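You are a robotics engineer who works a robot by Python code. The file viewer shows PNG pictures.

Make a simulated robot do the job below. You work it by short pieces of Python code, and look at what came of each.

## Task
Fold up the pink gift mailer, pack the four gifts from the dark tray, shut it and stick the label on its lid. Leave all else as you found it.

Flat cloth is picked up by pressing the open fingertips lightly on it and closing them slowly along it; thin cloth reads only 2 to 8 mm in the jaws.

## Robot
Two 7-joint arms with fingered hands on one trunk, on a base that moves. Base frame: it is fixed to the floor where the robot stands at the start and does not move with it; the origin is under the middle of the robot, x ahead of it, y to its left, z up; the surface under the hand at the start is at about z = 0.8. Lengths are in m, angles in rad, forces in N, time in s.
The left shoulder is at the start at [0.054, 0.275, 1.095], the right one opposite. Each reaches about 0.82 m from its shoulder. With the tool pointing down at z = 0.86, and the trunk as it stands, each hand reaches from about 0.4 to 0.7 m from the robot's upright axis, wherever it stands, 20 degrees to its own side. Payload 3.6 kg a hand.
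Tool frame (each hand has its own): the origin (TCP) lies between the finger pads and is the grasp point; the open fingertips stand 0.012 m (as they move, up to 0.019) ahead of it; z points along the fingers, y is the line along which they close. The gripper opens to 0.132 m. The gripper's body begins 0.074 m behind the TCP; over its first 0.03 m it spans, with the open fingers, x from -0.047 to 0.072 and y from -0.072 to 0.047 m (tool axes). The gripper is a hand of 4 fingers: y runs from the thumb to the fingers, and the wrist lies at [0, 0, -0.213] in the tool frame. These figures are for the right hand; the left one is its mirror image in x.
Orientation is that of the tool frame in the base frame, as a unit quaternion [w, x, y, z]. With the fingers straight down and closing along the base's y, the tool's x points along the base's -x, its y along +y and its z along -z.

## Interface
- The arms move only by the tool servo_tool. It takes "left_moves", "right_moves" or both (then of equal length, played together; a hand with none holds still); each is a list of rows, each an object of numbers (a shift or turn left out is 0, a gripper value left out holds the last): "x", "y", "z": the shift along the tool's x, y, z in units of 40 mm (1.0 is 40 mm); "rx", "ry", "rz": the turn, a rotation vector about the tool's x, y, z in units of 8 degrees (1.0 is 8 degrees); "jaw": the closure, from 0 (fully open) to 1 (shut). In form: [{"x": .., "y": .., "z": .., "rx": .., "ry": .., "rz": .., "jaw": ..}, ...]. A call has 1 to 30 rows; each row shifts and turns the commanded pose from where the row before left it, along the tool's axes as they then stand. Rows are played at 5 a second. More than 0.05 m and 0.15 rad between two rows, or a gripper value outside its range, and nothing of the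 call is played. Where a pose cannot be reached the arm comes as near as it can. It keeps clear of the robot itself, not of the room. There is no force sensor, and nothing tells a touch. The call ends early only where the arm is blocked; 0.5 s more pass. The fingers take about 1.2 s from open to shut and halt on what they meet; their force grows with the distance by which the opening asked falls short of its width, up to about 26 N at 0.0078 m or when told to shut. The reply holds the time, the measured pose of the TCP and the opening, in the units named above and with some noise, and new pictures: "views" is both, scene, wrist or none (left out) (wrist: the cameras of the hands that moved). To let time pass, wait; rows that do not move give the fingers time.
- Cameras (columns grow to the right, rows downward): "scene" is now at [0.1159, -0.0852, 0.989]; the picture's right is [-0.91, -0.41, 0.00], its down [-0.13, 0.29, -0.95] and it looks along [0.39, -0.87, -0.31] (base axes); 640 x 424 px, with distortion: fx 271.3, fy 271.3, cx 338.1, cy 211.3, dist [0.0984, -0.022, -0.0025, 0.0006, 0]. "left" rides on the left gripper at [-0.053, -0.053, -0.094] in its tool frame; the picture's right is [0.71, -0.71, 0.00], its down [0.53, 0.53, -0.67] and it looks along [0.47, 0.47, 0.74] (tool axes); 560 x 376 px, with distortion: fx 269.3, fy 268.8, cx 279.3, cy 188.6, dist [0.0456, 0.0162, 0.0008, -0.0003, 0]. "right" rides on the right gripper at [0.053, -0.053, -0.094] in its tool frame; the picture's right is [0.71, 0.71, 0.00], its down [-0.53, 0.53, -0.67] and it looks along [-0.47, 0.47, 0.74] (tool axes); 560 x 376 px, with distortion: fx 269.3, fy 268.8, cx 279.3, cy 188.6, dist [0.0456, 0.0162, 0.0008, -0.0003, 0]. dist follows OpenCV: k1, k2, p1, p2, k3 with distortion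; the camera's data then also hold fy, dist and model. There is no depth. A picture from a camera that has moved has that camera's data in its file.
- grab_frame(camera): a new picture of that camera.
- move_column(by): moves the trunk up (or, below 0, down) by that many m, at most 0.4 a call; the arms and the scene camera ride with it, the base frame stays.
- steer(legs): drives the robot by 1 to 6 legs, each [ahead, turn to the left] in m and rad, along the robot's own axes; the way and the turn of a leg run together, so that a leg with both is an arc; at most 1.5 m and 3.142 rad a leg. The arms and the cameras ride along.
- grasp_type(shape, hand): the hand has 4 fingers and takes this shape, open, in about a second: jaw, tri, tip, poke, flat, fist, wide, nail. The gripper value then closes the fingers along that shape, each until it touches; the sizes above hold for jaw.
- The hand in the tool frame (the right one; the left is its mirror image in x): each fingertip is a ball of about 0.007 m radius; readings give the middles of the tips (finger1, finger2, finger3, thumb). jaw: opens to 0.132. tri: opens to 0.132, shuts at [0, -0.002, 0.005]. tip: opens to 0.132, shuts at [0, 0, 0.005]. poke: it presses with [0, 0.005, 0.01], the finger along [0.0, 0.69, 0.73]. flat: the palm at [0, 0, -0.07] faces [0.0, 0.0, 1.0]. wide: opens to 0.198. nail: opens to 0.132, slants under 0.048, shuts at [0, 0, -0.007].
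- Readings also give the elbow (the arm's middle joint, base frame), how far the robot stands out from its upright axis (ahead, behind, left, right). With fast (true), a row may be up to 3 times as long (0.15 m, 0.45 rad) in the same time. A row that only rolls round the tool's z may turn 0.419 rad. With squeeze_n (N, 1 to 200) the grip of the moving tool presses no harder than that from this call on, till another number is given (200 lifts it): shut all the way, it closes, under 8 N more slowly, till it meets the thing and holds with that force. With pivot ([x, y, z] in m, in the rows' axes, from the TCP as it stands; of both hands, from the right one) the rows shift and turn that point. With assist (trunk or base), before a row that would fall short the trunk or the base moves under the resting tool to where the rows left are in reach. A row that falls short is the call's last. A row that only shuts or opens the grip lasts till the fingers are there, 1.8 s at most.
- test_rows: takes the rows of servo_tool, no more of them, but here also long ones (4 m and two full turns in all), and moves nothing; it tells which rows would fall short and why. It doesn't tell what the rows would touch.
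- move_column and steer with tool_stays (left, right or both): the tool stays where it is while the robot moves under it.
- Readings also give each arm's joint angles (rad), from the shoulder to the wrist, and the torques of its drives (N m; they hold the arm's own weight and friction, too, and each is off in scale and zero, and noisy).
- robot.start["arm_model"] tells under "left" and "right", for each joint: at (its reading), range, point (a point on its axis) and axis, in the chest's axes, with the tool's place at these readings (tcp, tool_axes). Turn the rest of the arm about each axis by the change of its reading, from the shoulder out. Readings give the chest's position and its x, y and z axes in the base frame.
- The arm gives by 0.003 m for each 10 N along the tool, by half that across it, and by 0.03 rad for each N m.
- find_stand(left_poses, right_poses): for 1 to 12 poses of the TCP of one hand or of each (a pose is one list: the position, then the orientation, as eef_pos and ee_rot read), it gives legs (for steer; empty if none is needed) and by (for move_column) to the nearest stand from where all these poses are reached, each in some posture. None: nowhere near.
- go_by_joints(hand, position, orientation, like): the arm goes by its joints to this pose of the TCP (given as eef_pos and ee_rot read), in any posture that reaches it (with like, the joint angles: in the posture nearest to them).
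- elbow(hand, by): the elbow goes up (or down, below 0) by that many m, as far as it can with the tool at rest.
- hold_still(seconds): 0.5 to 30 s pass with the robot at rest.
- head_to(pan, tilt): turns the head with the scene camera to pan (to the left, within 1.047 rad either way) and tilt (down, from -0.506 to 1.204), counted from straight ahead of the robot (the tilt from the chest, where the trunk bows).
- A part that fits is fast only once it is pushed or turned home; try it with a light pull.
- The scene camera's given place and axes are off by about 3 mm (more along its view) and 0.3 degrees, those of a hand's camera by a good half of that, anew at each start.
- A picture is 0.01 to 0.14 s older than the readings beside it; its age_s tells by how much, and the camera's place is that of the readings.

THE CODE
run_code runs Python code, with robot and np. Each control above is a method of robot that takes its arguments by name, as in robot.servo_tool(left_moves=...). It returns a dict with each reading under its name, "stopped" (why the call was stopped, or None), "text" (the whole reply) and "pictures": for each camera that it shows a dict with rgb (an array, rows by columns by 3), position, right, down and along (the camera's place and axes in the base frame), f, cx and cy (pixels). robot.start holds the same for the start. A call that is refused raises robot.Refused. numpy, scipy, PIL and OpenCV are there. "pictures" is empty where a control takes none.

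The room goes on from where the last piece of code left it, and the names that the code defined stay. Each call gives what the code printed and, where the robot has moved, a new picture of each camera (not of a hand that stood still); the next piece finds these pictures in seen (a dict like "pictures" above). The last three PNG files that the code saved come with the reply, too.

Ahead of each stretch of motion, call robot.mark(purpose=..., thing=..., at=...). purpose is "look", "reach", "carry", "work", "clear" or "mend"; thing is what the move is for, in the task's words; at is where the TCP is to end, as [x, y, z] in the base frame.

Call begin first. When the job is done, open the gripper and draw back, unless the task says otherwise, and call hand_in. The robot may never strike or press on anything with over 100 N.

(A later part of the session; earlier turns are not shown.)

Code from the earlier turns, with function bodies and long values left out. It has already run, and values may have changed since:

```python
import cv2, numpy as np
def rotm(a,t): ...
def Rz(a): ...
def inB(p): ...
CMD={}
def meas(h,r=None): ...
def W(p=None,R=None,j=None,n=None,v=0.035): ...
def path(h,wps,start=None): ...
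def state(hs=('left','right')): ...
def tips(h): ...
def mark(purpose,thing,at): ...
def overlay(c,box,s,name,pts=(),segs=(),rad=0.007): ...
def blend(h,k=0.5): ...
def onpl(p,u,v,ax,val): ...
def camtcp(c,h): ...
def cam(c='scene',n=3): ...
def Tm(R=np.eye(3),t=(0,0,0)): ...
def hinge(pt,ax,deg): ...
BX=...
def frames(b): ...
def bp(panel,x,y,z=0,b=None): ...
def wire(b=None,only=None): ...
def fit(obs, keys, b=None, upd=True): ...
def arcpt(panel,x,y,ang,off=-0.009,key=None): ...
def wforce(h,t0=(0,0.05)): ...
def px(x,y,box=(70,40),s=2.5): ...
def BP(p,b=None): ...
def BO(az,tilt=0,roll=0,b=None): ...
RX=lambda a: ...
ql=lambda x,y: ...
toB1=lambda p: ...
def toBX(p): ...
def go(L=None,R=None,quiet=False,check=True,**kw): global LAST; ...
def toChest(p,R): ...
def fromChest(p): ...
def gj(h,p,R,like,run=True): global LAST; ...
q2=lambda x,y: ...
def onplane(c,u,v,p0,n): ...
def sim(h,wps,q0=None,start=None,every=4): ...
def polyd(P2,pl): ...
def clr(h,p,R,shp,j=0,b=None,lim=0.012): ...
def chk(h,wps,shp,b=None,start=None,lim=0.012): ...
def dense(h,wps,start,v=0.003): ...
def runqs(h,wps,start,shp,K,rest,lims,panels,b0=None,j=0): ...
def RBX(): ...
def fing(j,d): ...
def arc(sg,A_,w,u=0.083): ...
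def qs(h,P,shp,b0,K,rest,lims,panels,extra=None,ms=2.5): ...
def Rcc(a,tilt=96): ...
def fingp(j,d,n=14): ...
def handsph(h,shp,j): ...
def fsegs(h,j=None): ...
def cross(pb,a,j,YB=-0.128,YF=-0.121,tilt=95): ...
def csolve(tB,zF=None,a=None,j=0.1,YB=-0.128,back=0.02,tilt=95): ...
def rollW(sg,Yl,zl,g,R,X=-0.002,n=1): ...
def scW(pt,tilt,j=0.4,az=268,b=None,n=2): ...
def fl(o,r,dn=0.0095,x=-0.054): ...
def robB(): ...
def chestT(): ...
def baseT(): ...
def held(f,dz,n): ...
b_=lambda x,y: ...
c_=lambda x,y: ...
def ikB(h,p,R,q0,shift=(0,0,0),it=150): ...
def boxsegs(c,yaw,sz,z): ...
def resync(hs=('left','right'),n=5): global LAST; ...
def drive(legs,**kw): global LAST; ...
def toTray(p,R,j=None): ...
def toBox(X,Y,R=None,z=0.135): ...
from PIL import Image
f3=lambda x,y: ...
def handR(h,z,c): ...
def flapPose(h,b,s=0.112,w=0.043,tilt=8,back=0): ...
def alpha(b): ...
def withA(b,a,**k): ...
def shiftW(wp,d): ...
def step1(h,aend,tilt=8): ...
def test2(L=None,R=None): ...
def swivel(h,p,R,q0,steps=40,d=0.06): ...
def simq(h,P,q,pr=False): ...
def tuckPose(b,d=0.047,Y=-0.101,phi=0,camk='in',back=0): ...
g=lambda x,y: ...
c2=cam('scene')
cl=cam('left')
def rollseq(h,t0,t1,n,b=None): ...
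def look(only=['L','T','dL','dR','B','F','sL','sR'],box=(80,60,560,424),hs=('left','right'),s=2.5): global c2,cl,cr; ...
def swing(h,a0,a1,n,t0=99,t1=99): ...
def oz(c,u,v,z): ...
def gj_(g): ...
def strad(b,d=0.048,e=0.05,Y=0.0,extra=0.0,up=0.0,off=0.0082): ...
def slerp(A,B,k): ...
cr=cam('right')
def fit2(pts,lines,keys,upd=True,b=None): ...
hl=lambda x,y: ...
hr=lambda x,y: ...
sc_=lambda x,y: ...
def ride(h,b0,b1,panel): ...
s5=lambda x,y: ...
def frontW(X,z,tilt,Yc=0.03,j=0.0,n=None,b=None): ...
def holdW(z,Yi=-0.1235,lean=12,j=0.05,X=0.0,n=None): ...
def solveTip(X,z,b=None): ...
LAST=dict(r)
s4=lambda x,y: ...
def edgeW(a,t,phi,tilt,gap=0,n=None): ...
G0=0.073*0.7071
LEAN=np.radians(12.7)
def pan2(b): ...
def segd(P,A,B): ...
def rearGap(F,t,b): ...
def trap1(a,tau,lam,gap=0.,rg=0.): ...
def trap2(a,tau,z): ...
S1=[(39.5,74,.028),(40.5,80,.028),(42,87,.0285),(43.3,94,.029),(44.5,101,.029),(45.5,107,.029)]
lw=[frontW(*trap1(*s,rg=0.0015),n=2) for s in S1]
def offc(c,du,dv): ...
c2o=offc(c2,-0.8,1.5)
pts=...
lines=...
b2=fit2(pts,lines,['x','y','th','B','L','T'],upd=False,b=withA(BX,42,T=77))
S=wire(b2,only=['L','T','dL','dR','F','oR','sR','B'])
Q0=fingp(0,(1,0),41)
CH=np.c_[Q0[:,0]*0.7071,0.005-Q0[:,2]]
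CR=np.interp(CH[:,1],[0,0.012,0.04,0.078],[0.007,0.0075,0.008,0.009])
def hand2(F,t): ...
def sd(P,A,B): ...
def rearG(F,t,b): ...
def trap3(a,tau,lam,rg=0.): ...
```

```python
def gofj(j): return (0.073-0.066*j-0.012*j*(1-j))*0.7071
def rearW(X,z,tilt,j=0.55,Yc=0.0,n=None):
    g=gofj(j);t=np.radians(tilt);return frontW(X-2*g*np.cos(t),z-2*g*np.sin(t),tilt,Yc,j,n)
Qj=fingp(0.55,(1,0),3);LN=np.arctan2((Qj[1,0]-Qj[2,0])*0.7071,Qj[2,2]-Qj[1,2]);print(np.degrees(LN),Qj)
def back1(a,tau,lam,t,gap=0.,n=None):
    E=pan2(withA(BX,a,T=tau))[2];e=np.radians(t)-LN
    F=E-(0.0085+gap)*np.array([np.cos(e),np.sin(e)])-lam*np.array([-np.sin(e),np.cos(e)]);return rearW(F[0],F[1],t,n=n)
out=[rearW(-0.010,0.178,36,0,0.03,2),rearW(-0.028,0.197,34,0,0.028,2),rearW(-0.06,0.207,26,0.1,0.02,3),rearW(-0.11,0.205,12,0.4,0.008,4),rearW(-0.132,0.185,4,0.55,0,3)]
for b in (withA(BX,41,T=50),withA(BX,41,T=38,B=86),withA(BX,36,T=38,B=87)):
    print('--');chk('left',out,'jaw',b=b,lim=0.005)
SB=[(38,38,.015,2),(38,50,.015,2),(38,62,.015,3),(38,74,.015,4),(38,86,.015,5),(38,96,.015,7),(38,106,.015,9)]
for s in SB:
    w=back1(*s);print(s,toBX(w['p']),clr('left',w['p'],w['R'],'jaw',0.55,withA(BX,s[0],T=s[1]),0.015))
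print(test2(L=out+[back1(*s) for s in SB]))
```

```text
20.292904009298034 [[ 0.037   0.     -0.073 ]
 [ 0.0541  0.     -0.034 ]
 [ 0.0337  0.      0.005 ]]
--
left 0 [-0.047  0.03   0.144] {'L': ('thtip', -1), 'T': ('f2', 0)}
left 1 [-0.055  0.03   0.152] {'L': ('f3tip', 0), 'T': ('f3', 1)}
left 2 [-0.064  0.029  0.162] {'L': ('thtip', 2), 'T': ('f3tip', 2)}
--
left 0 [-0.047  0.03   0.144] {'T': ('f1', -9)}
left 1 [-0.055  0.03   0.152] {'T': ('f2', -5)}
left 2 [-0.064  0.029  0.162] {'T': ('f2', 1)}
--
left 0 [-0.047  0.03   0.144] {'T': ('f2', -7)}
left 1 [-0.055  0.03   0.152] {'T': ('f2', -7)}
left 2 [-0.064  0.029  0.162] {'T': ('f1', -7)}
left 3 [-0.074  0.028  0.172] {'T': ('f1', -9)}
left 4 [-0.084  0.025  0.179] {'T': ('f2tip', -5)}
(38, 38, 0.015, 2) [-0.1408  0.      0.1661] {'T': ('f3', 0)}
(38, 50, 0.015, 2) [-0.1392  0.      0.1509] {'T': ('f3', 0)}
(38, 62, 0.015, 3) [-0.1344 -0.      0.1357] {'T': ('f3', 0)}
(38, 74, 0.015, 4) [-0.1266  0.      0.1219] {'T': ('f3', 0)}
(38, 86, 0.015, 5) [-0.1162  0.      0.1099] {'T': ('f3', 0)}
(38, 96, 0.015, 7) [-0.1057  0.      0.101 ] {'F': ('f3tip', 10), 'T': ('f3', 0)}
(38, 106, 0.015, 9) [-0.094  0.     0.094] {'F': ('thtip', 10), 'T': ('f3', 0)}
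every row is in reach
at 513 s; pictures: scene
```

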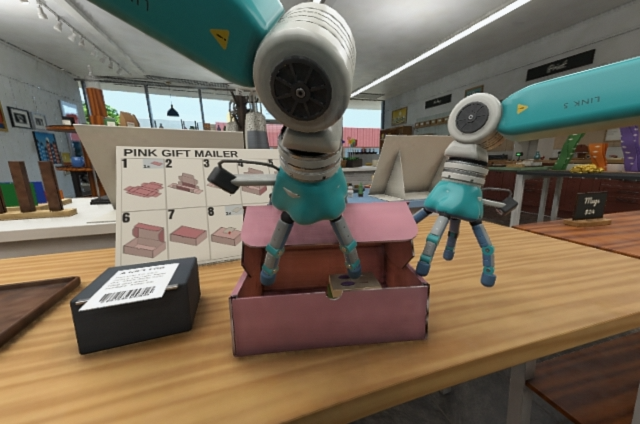

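```python
out=[rearW(-0.012,0.180,31,0,0.03,2),rearW(-0.034,0.198,20,0,0.028,3),rearW(-0.068,0.206,12,0.05,0.02,3),rearW(-0.115,0.203,5,0.4,0.008,4),rearW(-0.137,0.18,2,0.55,0,3)]
for b in (withA(BX,41,T=38,B=86),withA(BX,36,T=38,B=87)):
    print('--');chk('left',out,'jaw',b=b,lim=0.004)
p,R=CMD['right'];Rn=Rz(np.radians(-1.5))@R
tp=np.array(tips('right'));mid=(tp[1]+tp[2])/2;pn=mid+Rz(np.radians(-1.5))@(p-mid)+RBX()@[0.002,0.0018,0]
rw=[W(n=6),W(p+[0,0,0.009],R,n=2),W(pn+[0,0,0.009],Rn,n=2),W(pn+[0,0,-0.0005],Rn,n=4)]
go(L=out,R=rw);BX.update(withA(BX,39,T=38,B=86));look(box=(180,150,500,400),s=4);print([toBX(t) for t in tips('right')])
```

```text
--
left 0 [-0.05   0.03   0.147] {'T': ('f1', -9)}
left 1 [-0.059  0.03   0.158] {'T': ('f1', -4)}
left 2 [-0.067  0.029  0.167] {'T': ('f2', 1)}
--
left 0 [-0.05   0.03   0.147] {'T': ('f2', -7)}
left 1 [-0.059  0.03   0.158] {'T': ('f2', -6)}
left 2 [-0.067  0.029  0.167] {'T': ('f2', -8)}
left 3 [-0.076  0.029  0.176] {'T': ('f1tip', -8)}
left p [-0.1435  0.4357  0.1855] err mm [-0.6  1.4  1.3] rot err deg [0.3 0.2 0.1] gap 0.0567 jaw
   q [1.972, 0.346, -1.51, 1.47, -1.218, 1.382, 2.236] tau [13.65, 7.19, 4.91, -2.82, -0.01, 0.04, -0.1] elbow [-0.1391  0.7195  0.4439]
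right p [-0.0331  0.2272  0.0803] err mm [0.3 0.9 7.1] rot err deg [ 1.  -0.3 -0.1] gap 0.126 jaw
   q [1.37, 0.894, -1.285, 1.302, -1.393, 1.325, 1.457] tau [11.47, 3.83, 3.22, -0.01, -0.11, 0.01, 0.03] elbow [-0.3244  0.0874  0.3198]
[array([-0.049 , -0.2181,  0.0646]), array([-0.0498, -0.1215,  0.0864]), array([ 0.0493, -0.1211,  0.0875]), array([ 0.0492, -0.2172,  0.0631])]
at 517 s; pictures: scene, left, s0.png, l0.png
```

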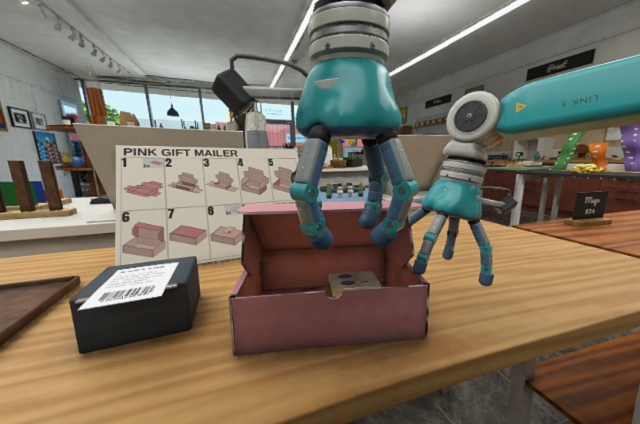

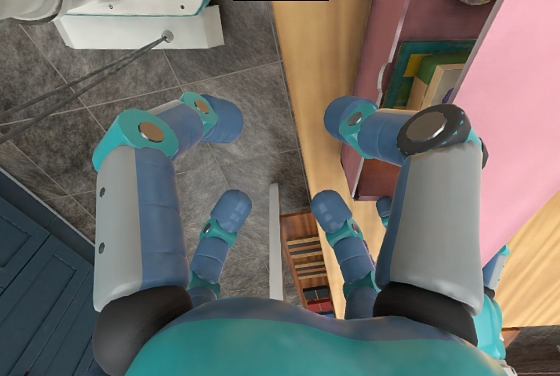

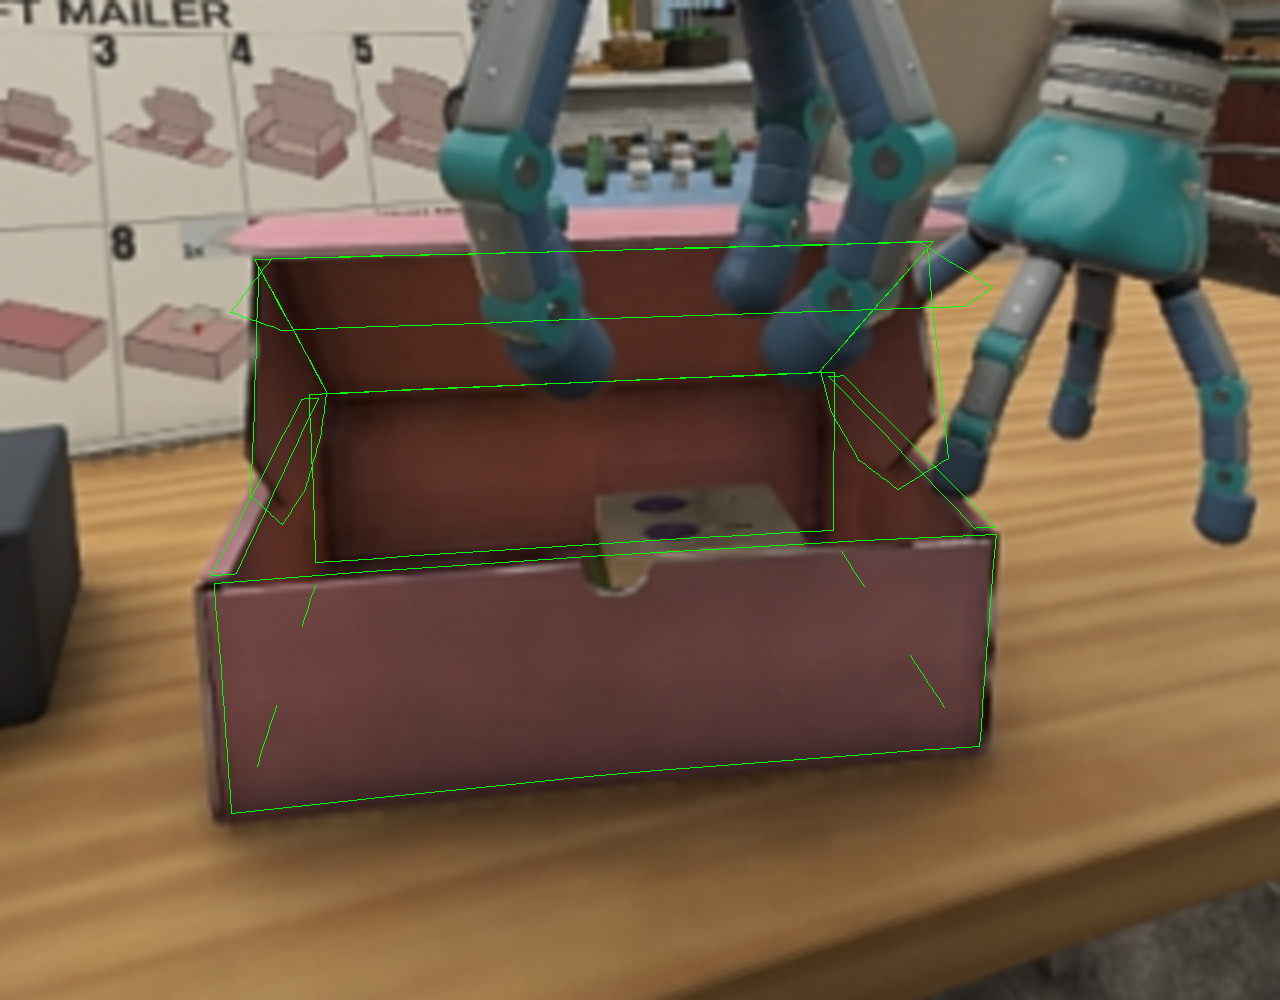

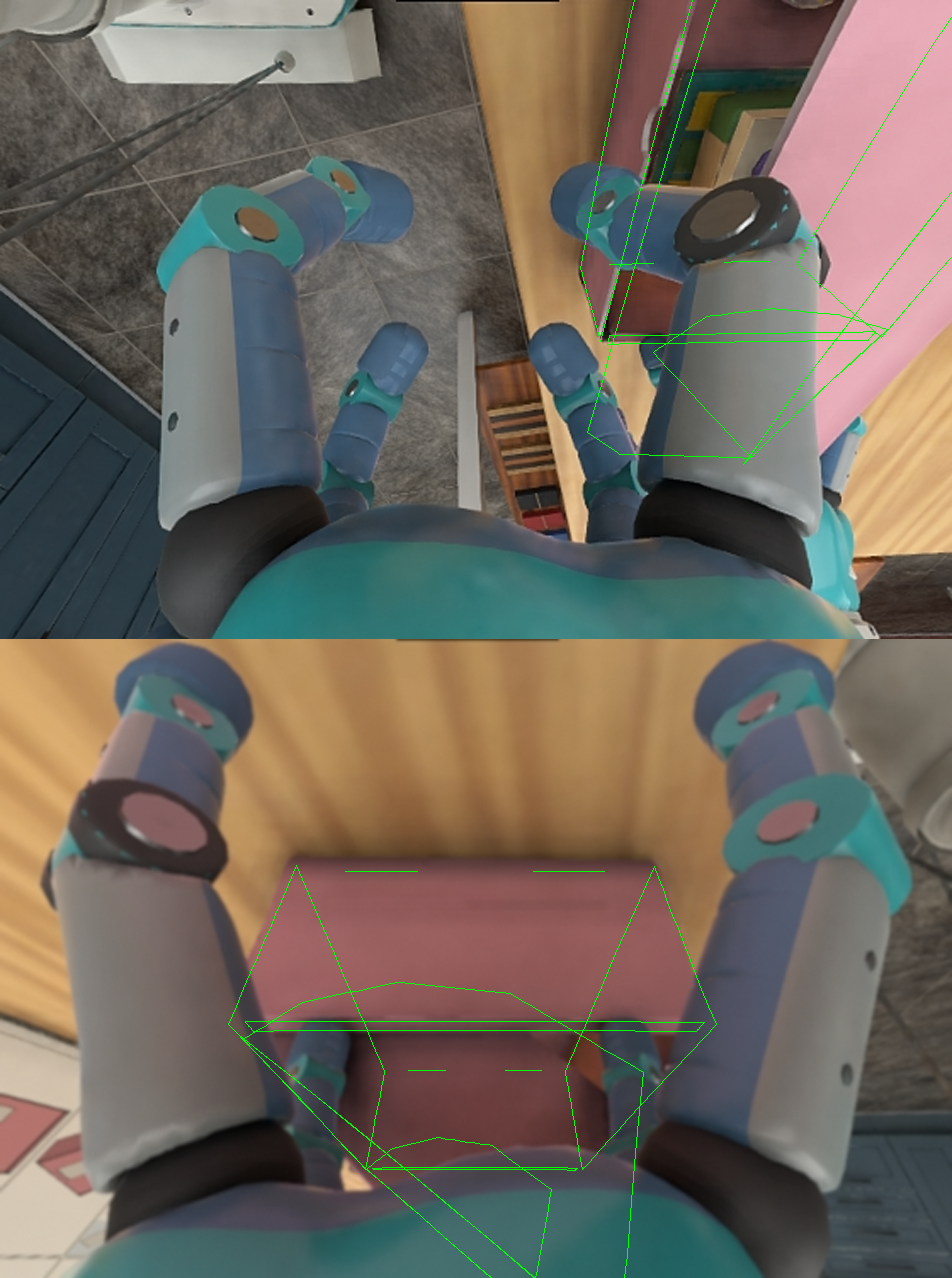

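```python
c2o=offc(c2,-0.8,1.5)
pts=[(c2o,*s4(250,221),'L',0.31,0.113),(c2o,*s4(203,586),'F',-0.157,0.121),(c2o,*s4(993,540),'F',-0.157,-0.121),(c2o,*s4(222,820),'F',-0.079,0.121),(c2o,*s4(982,753),'F',-0.079,-0.121),
 (cr,*hr(292,858),'oR',0.081,-0.123),(cr,*hr(655,858),'oR',-0.081,-0.123),(cl,*hl(604,340),'F',-0.157,-0.121),(c2o,*s4(247,452),'dL',0.281,0.182),(c2o,*s4(935,420),'dR',0.281,-0.182)]
lines=[(cl,*hl(842,20),'T',(0.383,-0.092),(0.383,0.092)),(cl,*hl(775,160),'T',(0.383,-0.092),(0.383,0.092)),
(c2o,*s4(380,251),'T',(0.383,-0.092),(0.383,0.092)),(c2o,*s4(660,241),'T',(0.383,-0.092),(0.383,0.092)),
(c2o,*s4(350,215),'L',(0.31,-0.113),(0.31,0.113)),(c2o,*s4(660,207),'L',(0.31,-0.113),(0.31,0.113)),
(cl,*hl(690,10),'F',(-0.157,-0.121),(-0.157,0.121)),(cl,*hl(850,425),'L',(0.157,-0.113),(0.31,-0.113)),(cl,*hl(940,340),'L',(0.157,-0.113),(0.31,-0.113)),
(cr,*hr(345,1168),'L',(0.157,-0.113),(0.31,-0.113))]
b2=fit2(pts,lines,['x','y','th','B','L','T'],upd=False,b=withA(dict(BX,B=85),42,T=38))
S=wire(b2,only=['L','T','dL','dR','F','oR','sR','B']);overlay(c2o,(180,150,500,400),4,'s0.png',segs=S,pts=tips('right'))
overlay(cl,(0,0,560,376),2,'l0.png',segs=S+fsegs('left'),pts=tips('left'))
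BX.update(b2)
print(pan2(b2),[toBX(t) for t in tips('left')]);print([toBX(t) for t in tips('right')]);print(clr('left',*meas('left'),'jaw',0.55,b2,0.03))
```

```text
{'x': 0.013, 'y': 0.3929, 'th': -14.8, 'B': 82.7, 'L': 56.0, 'T': 39.2} alpha 41.3 res [  1.   -0.3   1.3   1.3  -1.   -0.5   1.    0.5  -2.3  -0.9  -2.2   4.8   0.7   3.5  -0.6   0.7  -0.2  -0.1  -0.1  -0.9  -0.2  -0.2   0.3   0.9   0.7   1.
   0.3  -6.2 -23.3  -0.4]
[array([0.089 , 0.0794]), array([-0.0259,  0.1804]), array([-0.0988,  0.1831])] [array([-0.185 ,  0.0237,  0.1813]), array([-0.1847, -0.0208,  0.1804]), array([-0.1397, -0.0216,  0.1825]), array([-0.1377,  0.0255,  0.1829])]
[array([-0.0515, -0.219 ,  0.0646]), array([-0.0514, -0.1223,  0.0864]), array([ 0.0478, -0.123 ,  0.0875]), array([ 0.0467, -0.2191,  0.0631])]
{'T': ('th', 28)}
at 517 s; pictures: s0.png, l0.png
```

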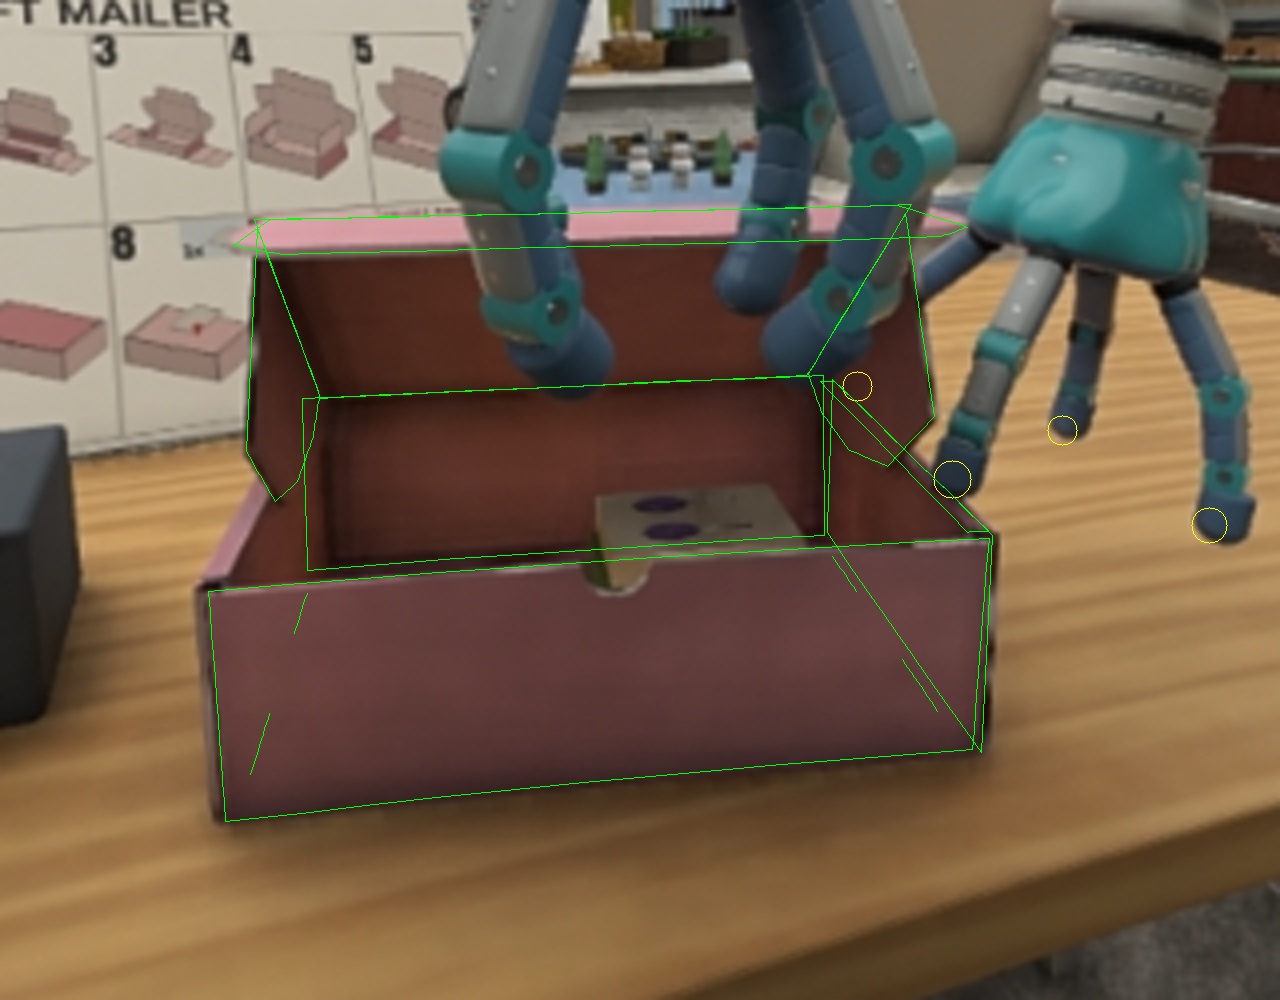

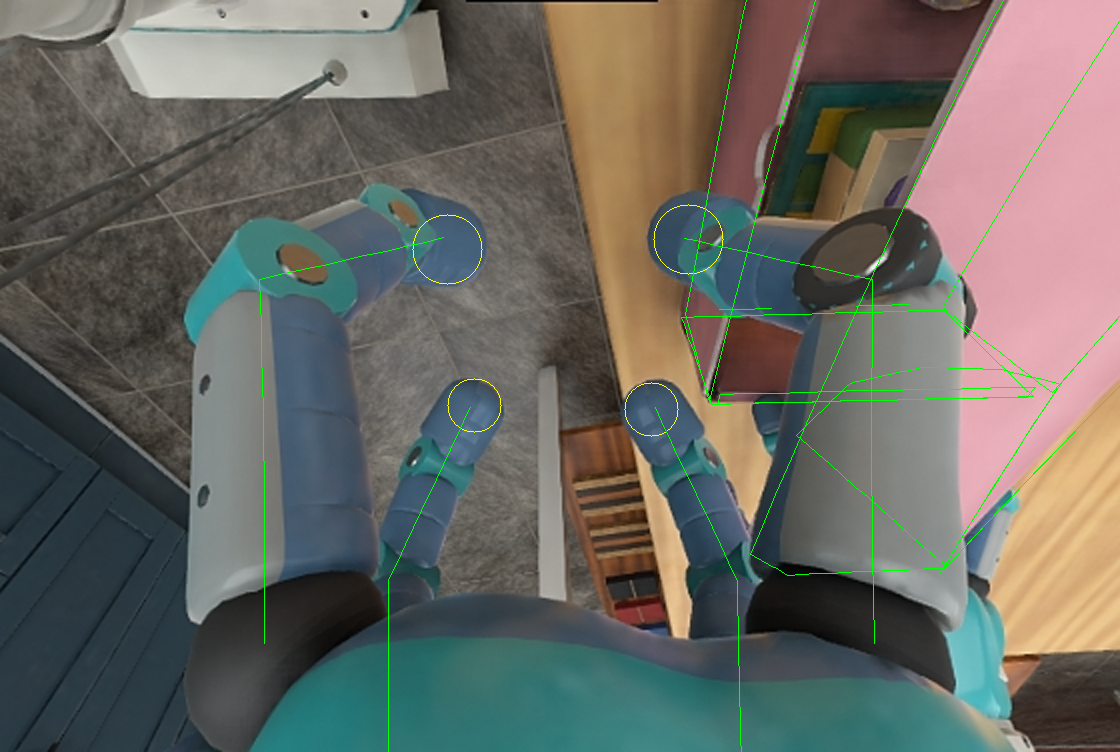

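```python
SB=[(41.3,39,.014,2,0.006,3),(41.3,39,.014,2,0,2),(41,48,.014,2,0,2),(40.3,57,.014,3,0,2),(39.6,66,.014,3,0,2),(39,75,.014,4,0,2)]
lw=[back1(*s) for s in SB];blend('left',0.6)
go(L=lw);BX.update(withA(BX,39,T=75))
def look2(only=['L','T','dL','dR','F','sR','sL','B'],box=(180,150,500,400),hs=('left',),s=4):
    global c2,c2o,cl,cr
    c2=cam('scene');c2o=offc(c2,-0.8,1.5);S=wire(only=only);overlay(c2o,box,s,'s0.png',segs=S);I=[]
    if 'left' in hs: cl=cam('left');I.append(overlay(cl,(0,0,560,376),1.7,None,segs=S))
    if 'right' in hs: cr=cam('right');I.append(overlay(cr,(0,0,560,376),1.7,None,segs=S))
    if I: Image.fromarray(np.vstack(I)).save('l0.png')
look2();print(LAST['left_fingertips'])
```

```text
left p [-0.1104  0.4235  0.1239] err mm [-2.3 -1.4 -1.1] rot err deg [-0.4 -0.  -0.3] gap 0.0592 jaw
   q [1.876, 0.286, -1.592, 1.375, -1.326, 1.283, 2.185] tau [13.12, 7.87, 3.75, -3.33, -0.53, 0.03, 0.1] elbow [-0.1315  0.7101  0.4047]
[[-0.0362, 0.0002, 0.0046], [-0.0001, 0.0359, 0.0052], [0.0365, 0.0001, 0.0058], [0.001, -0.0359, 0.0052]]
at 520 s; pictures: scene, left, s0.png, l0.png
```

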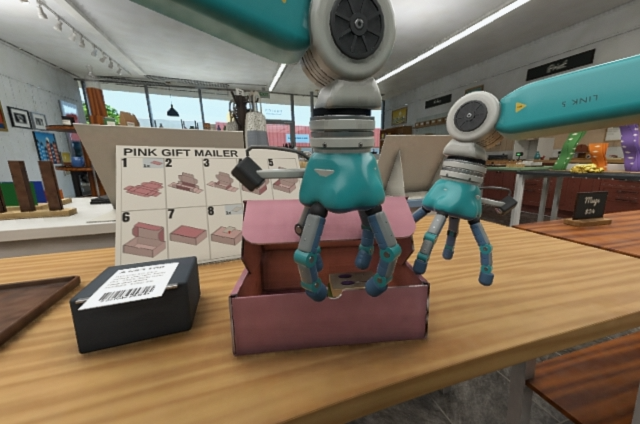

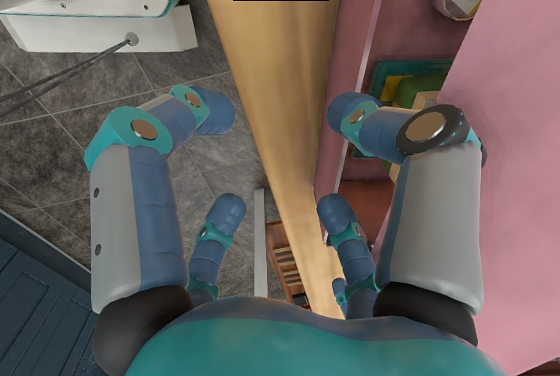

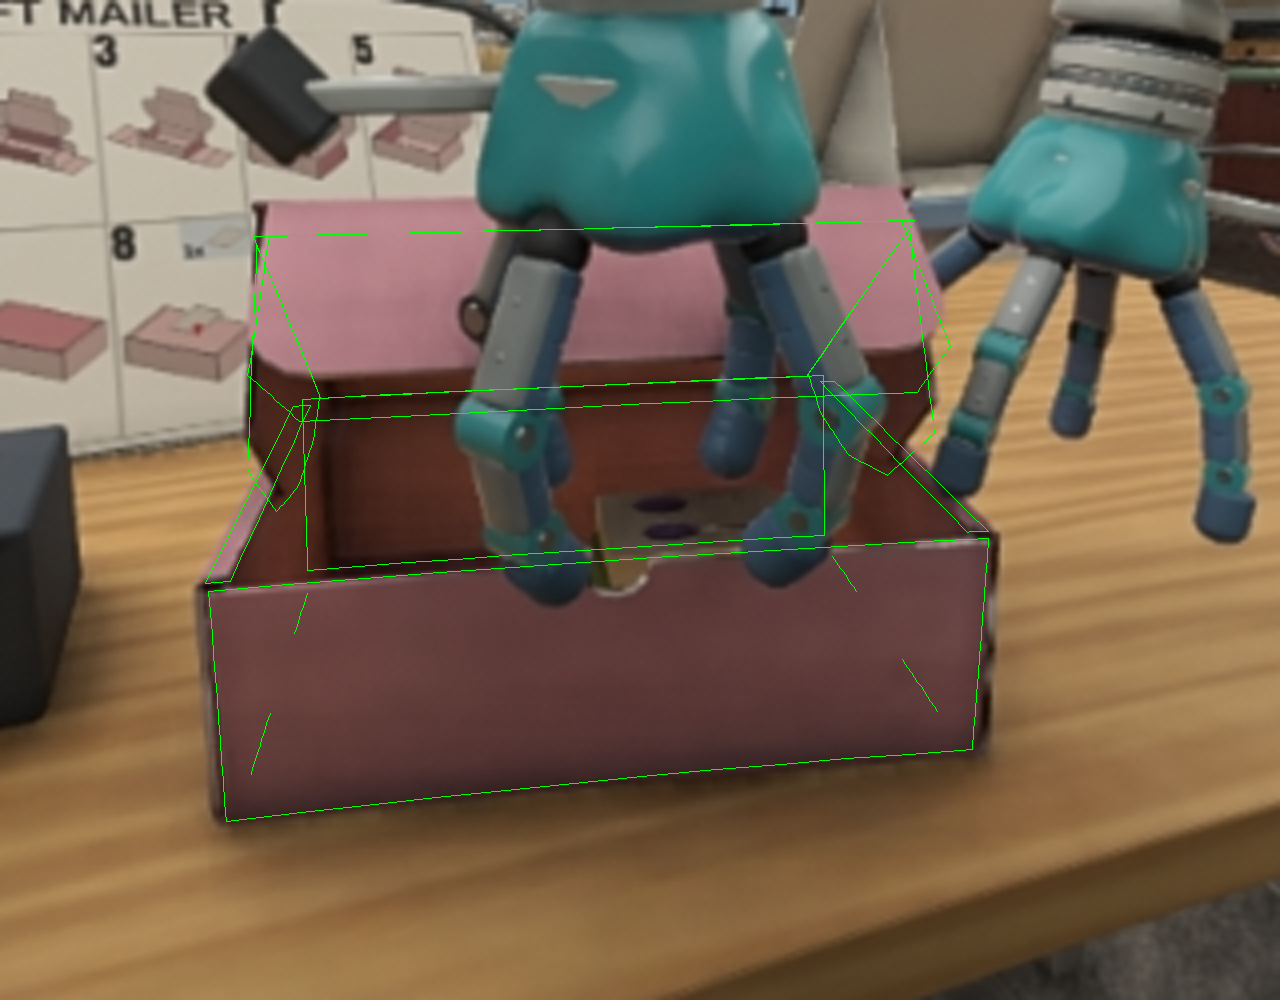

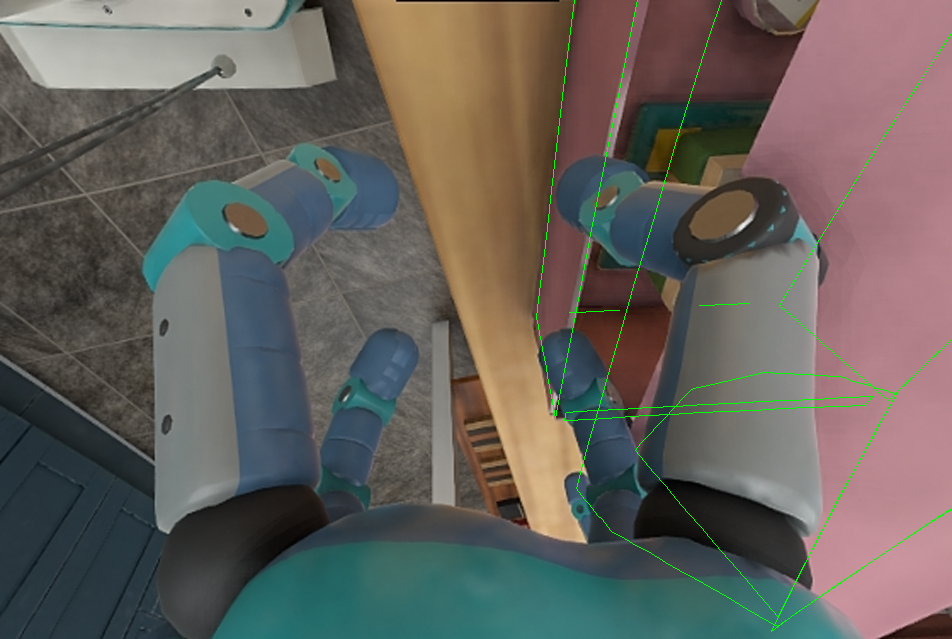

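```python
pts=[(c2o,*s4(252,205),'L',0.31,0.113),(c2o,*s4(910,187),'L',0.31,-0.113),(c2o,*s4(245,432),'dL',0.281,0.182),(c2o,*s4(937,397),'dR',0.281,-0.182)]
lines=[(cl,*hl(812,20),'T',(0.383,-0.092),(0.383,0.092)),(cl,*hl(748,160),'T',(0.383,-0.092),(0.383,0.092)),(cl,*hl(645,420),'T',(0.383,-0.092),(0.383,0.092)),
(c2o,*s4(400,371),'T',(0.383,-0.092),(0.383,0.092)),(c2o,*s4(660,360),'T',(0.383,-0.092),(0.383,0.092))]
b2=fit2(pts,lines,['B','L','T'],upd=True,b=withA(BX,44,T=73))
print(pan2(b2),[toBX(t) for t in tips('left')]);print(clr('left',*meas('left'),'jaw',0.55,b2,0.03))
p,R=meas('left');Et=R.T@(bp('T',0.383,0)-p);print(Et)
def stickW(a,tau,t,n=None):
    Rr=rearW(0,0,t)['R'];return W(bp('T',0.383,0,0,withA(BX,a,T=tau))-Rr@Et,Rr,j=0.55,n=n)
for s in [(43.5,80,5),(43,88,6),(42.5,95,7),(42.5,100,8)]:
    w=stickW(*s);b=withA(BX,s[0],T=s[1]);print(s,pan2(b)[2],toBX(w['p']+w['R']@[0,-gofj(.55)/.7071,0.005]),clr('left',w['p'],w['R'],'jaw',0.55,b,0.015))
```

```text
{'B': 83.2, 'L': 52.7, 'T': 79.4} alpha 44.1 res [ 1.  -1.  -0.6  0.3  0.2 -0.4 -0.7 -0.   0.3 -0.9  1.5  0.  -0. ]
[array([0.0882, 0.0795]), array([-0.0216,  0.186 ]), array([-0.0812,  0.1438])] [array([-0.1523,  0.0236,  0.1173]), array([-0.1522, -0.0272,  0.1171]), array([-0.1011, -0.0279,  0.1201]), array([-0.1006,  0.0226,  0.1204])]
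{'T': ('th', 7)}
[ 0.032  -0.0348 -0.0166]
(43.5, 80, 5) [-0.0814  0.1413] [-0.1029  0.0219  0.1178] {'T': ('f3', 7)}
(43, 88, 6) [-0.0753  0.1322] [-0.0963  0.0219  0.1083] {'T': ('f3', 7)}
(42.5, 95, 7) [-0.069   0.1249] [-0.0896  0.0219  0.1006] {'F': ('f3tip', 13), 'T': ('th', 7)}
(42.5, 100, 8) [-0.0638  0.1212] [-0.084   0.0219  0.0966] {'F': ('f3tip', 8), 'T': ('th', 7)}
at 520 s; pictures: none, as the robot has not moved
```

```python
SS=[(43.7,84,7,2),(43.3,89,10,2),(43,94,14,2),(43,100,18,3)]
for s in SS:
    w=stickW(*s);b=withA(BX,s[0],T=s[1]);print(s,pan2(b)[2],toBX(w['p']+w['R']@[0,-gofj(.55)/.7071,0.005]),clr('left',w['p'],w['R'],'jaw',0.55,b,0.015))
blend('left',0.5)
go(L=[stickW(*s) for s in SS]);BX.update(withA(BX,43,T=100));look2();print([toBX(t) for t in tips('left')])
```

```text
(43.7, 84, 7, 2) [-0.078   0.1379] [-0.0986  0.0219  0.1137] {'T': ('th', 7)}
(43.3, 89, 10, 2) [-0.0741  0.1321] [-0.0934  0.0219  0.1068] {'T': ('f3', 7)}
(43, 94, 14, 2) [-0.0696  0.1271] [-0.0871  0.0219  0.1005] {'F': ('f3tip', 12), 'T': ('f3', 7)}
(43, 100, 18, 3) [-0.0634  0.1226] [-0.079   0.0219  0.0948] {'F': ('f3tip', 7), 'T': ('th', 7)}
left p [-0.086   0.4159  0.0935] err mm [ 1.3 -1.4  1.3] rot err deg [0.3 0.3 0. ] gap 0.059 jaw
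   q [1.899, 0.248, -1.714, 1.457, -1.576, 1.148, 2.388] tau [13.91, 7.41, 4.7, -2.33, -0.12, 0.06, -0.05] elbow [-0.1371  0.7031  0.4035]
[array([-0.1248,  0.0224,  0.0814]), array([-0.1243, -0.0283,  0.0808]), array([-0.0752, -0.0291,  0.0968]), array([-0.0752,  0.0216,  0.0965])]
at 522 s; pictures: scene, left, s0.png, l0.png
```

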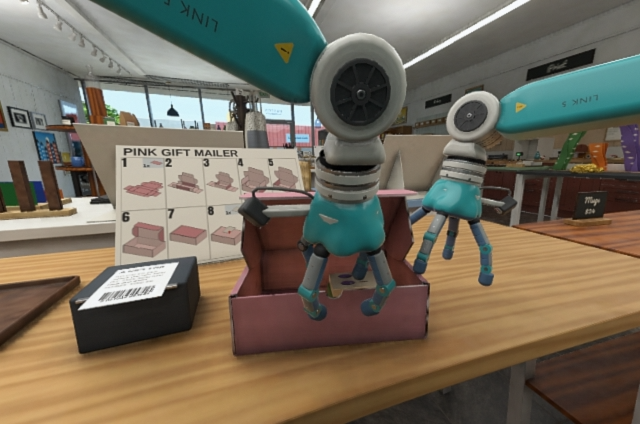

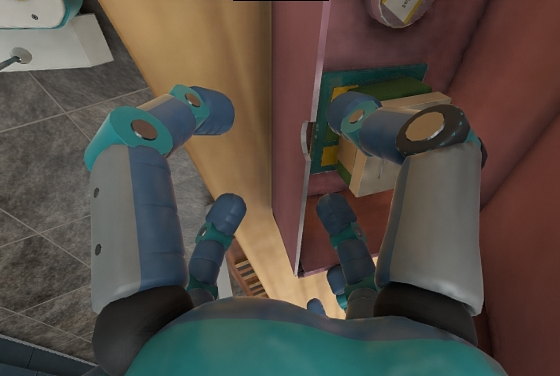

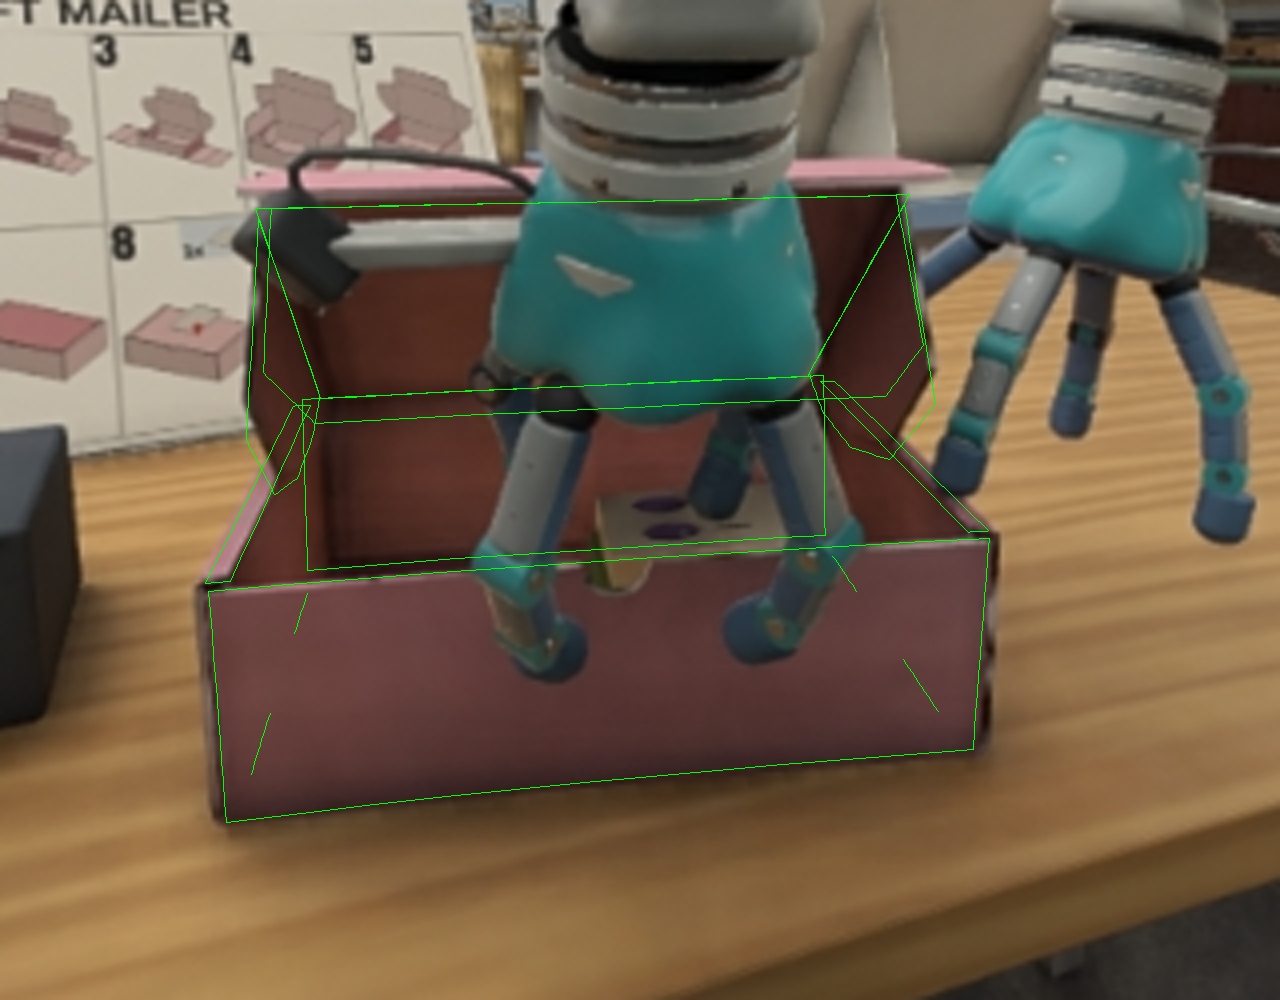

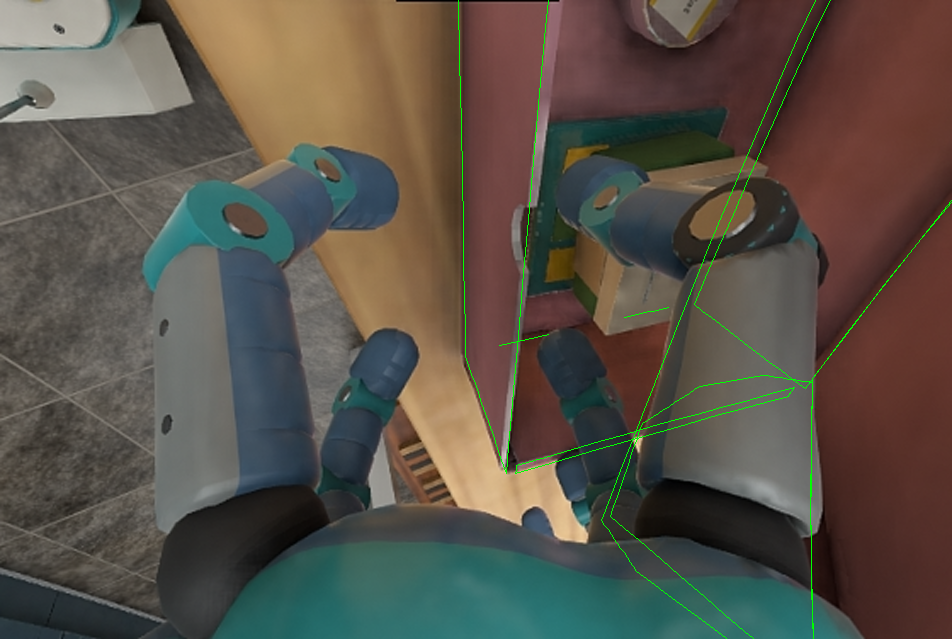

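```python
pts=[(c2o,*s4(247,397),'dL',0.281,0.182),(c2o,*s4(935,365),'dR',0.281,-0.182)]
lines=[(c2o,*s4(400,190),'T',(0.383,-0.092),(0.383,0.092)),(c2o,*s4(850,183),'T',(0.383,-0.092),(0.383,0.092)),
(c2o,*s4(400,168),'L',(0.31,-0.113),(0.31,0.113)),(c2o,*s4(850,159),'L',(0.31,-0.113),(0.31,0.113))]
b2=fit2(pts,lines,['L','T'],upd=True,b=withA(BX,48,T=46));print(pan2(b2),clr('left',*meas('left'),'jaw',0.55,b2,0.03))
def lidW(a,e=0.035,Yc=-0.03,j=0.55,gap=0.,tilt=0,n=None,b=None):
    bb=withA(b or BX,a);F=toBX(bp('L',0.31-e,0,-0.0087-gap,bb));g=gofj(j);t=np.radians(tilt);Rb=RBX()
    u=np.array([np.cos(t),0,np.sin(t)]);zz=np.array([np.sin(t),0,-np.cos(t)])
    return W(BP(np.array([F[0],Yc,F[2]])+g*u-0.005*zz),handR('right',Rb@zz,Rb@[0,-1,0]),j=j,n=n)
a0=alpha(BX);p,R=CMD['right'];w0=lidW(a0,gap=0.012)
rw=[W(p+RBX()@[0,-0.012,0.03],R,n=2),W(BP((0.03,-0.175,0.17)),slerp(R,w0['R'],0.5),j=0.4,n=4),W(BP((0.04,-0.10,0.205)),w0['R'],j=0.55,n=3),dict(w0,n=3)]
chk('right',rw,'jaw',lim=0.011)
rw2=[lidW(a) for a in np.linspace(a0,36,6)]
for a in (a0,36,20,0): w=lidW(a);print(a,toBX(w['p']),clr('right',w['p'],w['R'],'jaw',0.55,withA(BX,a),0.02))
simq('right',path('right',rw+rw2+[lidW(a) for a in (25,12,0)]),np.array(LAST['right_joint angles']))
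lw=[rearW(-0.11,0.10,16,n=3),rearW(-0.14,0.12,8,n=3),rearW(-0.145,0.14,2,n=2)]
chk('left',lw,'jaw',lim=0.01);chk('left',lw[1:],'jaw',b=withA(BX,36),start=path('left',lw[:1])[-1],lim=0.015)
print(test2(L=lw,R=rw+rw2))
```

```text
{'L': 48.1, 'T': 46.1} alpha 48.7 res [-0.3 -0.7 -0.7 -0.3  0.2 -0.2  0.6  0.9]
[array([0.0882, 0.0795]), array([-0.0127,  0.1944]), array([-0.0856,  0.1978])] {'F': ('f3tip', 8), 'T': ('body', 5)}
right 0 [-0.002 -0.179  0.088] {'eFR': ('f2tip', 9), 'eBR': ('f3tip', 7), 'oR': ('f2tip', 6), 'sR': ('f2tip', 6), 'iR': ('f2tip', 10), 'dR': ('f3tip', 8)}
right 6 [ 0.033 -0.15   0.182] {'L': ('f2tip', 0), 'T': ('f2', 8), 'dR': ('f2tip', 0)}
right 7 [ 0.037 -0.125  0.193] {'L': ('f2tip', 5)}
48.72649609560355 [ 0.0408 -0.03    0.1789] {'L': ('f1tip', 0), 'T': ('f1', 13)}
36 [ 0.0217 -0.03    0.1608] {'L': ('f1tip', 0), 'T': ('f1', 19)}
20 [ 0.0042 -0.03    0.133 ] {'L': ('f1tip', 0)}
0 [-0.0059 -0.03    0.0932] {'L': ('f1tip', 0)}
right min [ 1.38  0.23 -1.4   0.39 -1.49  1.35  1.32] max [ 1.77  0.92 -1.28  1.31 -1.38  1.66  1.71] end [ 1.58  0.47 -1.4   1.08 -1.49  1.46  1.71] err 0.0003
left 0 [-0.114 -0.001  0.094] {'F': ('f3tip', 9)}
left 0 [-0.144 -0.     0.106] {'T': ('th', 2)}
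left 1 [-0.154  0.     0.114] {'T': ('f3', 7)}
left 2 [-0.164 -0.     0.122] {'T': ('f3', 15)}
every row is in reach
at 522 s; pictures: scene
```

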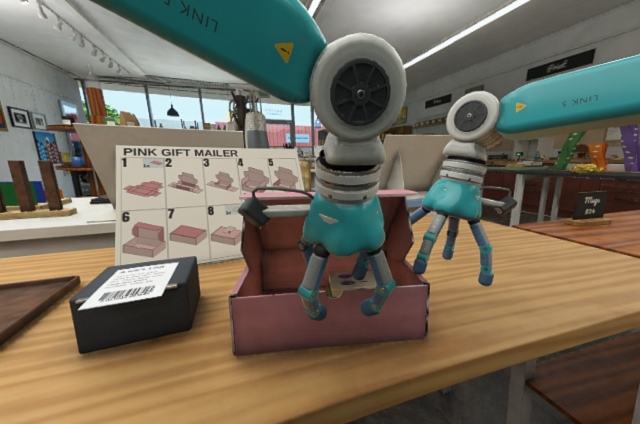

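```python
def lidW(a,e=0.035,Yf=-0.02,j=0.55,gap=0.,tilt=4,lean=20,n=None,b=None):
    bb=withA(b or BX,a);F=bp('L',0.31-e,Yf,-0.0087-gap,bb);g=gofj(j)
    M=RBX()@rotm([1,0,0],np.radians(lean))@rotm([0,1,0],np.radians(-tilt))
    return W(F+M@[g,g,0.005],handR('right',M@[0,0,-1],M@[0,-1,0]),j=j,n=n)
p,R=CMD['right'];w0=lidW(a0,gap=0.012)
print(w0['R'][:,2],R[:,2])
rw=[W(p+RBX()@[0,-0.012,0.03],R,n=2),W(BP((0.035,-0.185,0.175)),slerp(R,w0['R'],0.5),j=0.4,n=4),W(BP((0.05,-0.12,0.213)),w0['R'],j=0.55,n=3),dict(w0,n=4)]
chk('right',rw,'jaw',lim=0.011)
rw2=[lidW(a) for a in np.linspace(a0,36,7)]
for a in (a0,36,20,0): w=lidW(a);print(a,toBX(w['p']),clr('right',w['p'],w['R'],'jaw',0.55,withA(BX,a),0.02))
simq('right',path('right',rw+rw2+[lidW(a) for a in (25,12,0)]),np.array(LAST['right_joint angles']))
lw=[W(n=5),rearW(-0.115,0.10,16,n=3),rearW(-0.145,0.122,8,n=3),rearW(-0.148,0.145,0,n=3)]
print(test2(L=lw,R=rw+rw2))
```

```text
[ 0.1546  0.3121 -0.9374] [ 0.0548  0.2006 -0.9781]
right 0 [-0.002 -0.179  0.088] {'eFR': ('f2tip', 9), 'eBR': ('f3tip', 7), 'oR': ('f2tip', 6), 'sR': ('f2tip', 6), 'iR': ('f2tip', 10), 'dR': ('f3tip', 8)}
48.72649609560355 [0.0404 0.0001 0.1883] {'L': ('f1tip', 0), 'T': ('f1', 7)}
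36 [0.0213 0.0001 0.1703] {'L': ('f1tip', 0), 'T': ('f1', 14)}
20 [0.0038 0.0001 0.1424] {'L': ('f1tip', 0)}
0 [-0.0063  0.0001  0.1026] {'L': ('f1tip', 0)}
right min [ 1.38  0.47 -1.3   0.83 -1.44  1.19  1.32] max [ 1.66  0.92 -1.19  1.31 -1.28  1.47  1.73] end [ 1.48  0.61 -1.3   1.27 -1.44  1.19  1.73] err 0.0003
every row is in reach
at 522 s; pictures: scene
```

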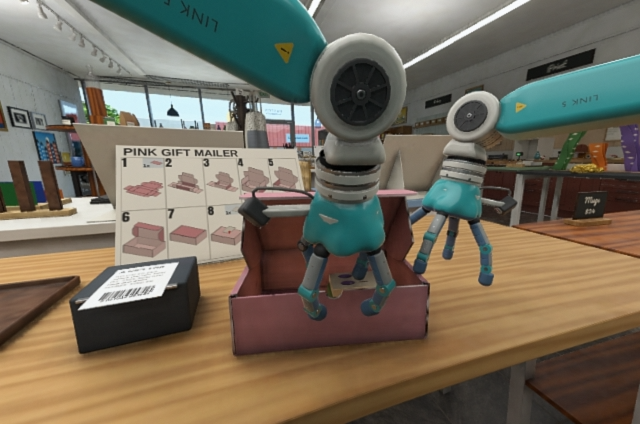

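```python
mark('mend','lid of the pink gift mailer',lidW(36)['p'])
go(L=lw,R=rw+rw2);BX.update(withA(BX,36));look2(hs=('left','right'))
```

```text
left p [-0.1506  0.4369  0.1518] err mm [2.6 0.2 1.8] rot err deg [-0.1  0.1 -0. ] gap 0.059 jaw
   q [1.918, 0.328, -1.532, 1.496, -1.244, 1.34, 2.265] tau [13.25, 6.9, 5.35, -2.56, -0.01, 0.01, -0.06] elbow [-0.1328  0.7183  0.422 ]
right p [0.0348 0.3883 0.1727] err mm [1.1 0.8 2.4] rot err deg [ 0.1 -0.  -0.2] gap 0.0583 jaw
   q [1.6, 0.571, -1.237, 1.089, -1.353, 1.326, 1.639] tau [15.91, 4.45, 4.72, -0.58, 0.33, 0.14, -0.06] elbow [-0.2571  0.1845  0.356 ]
at 526 s; pictures: scene, right, left, s0.png, l0.png
```

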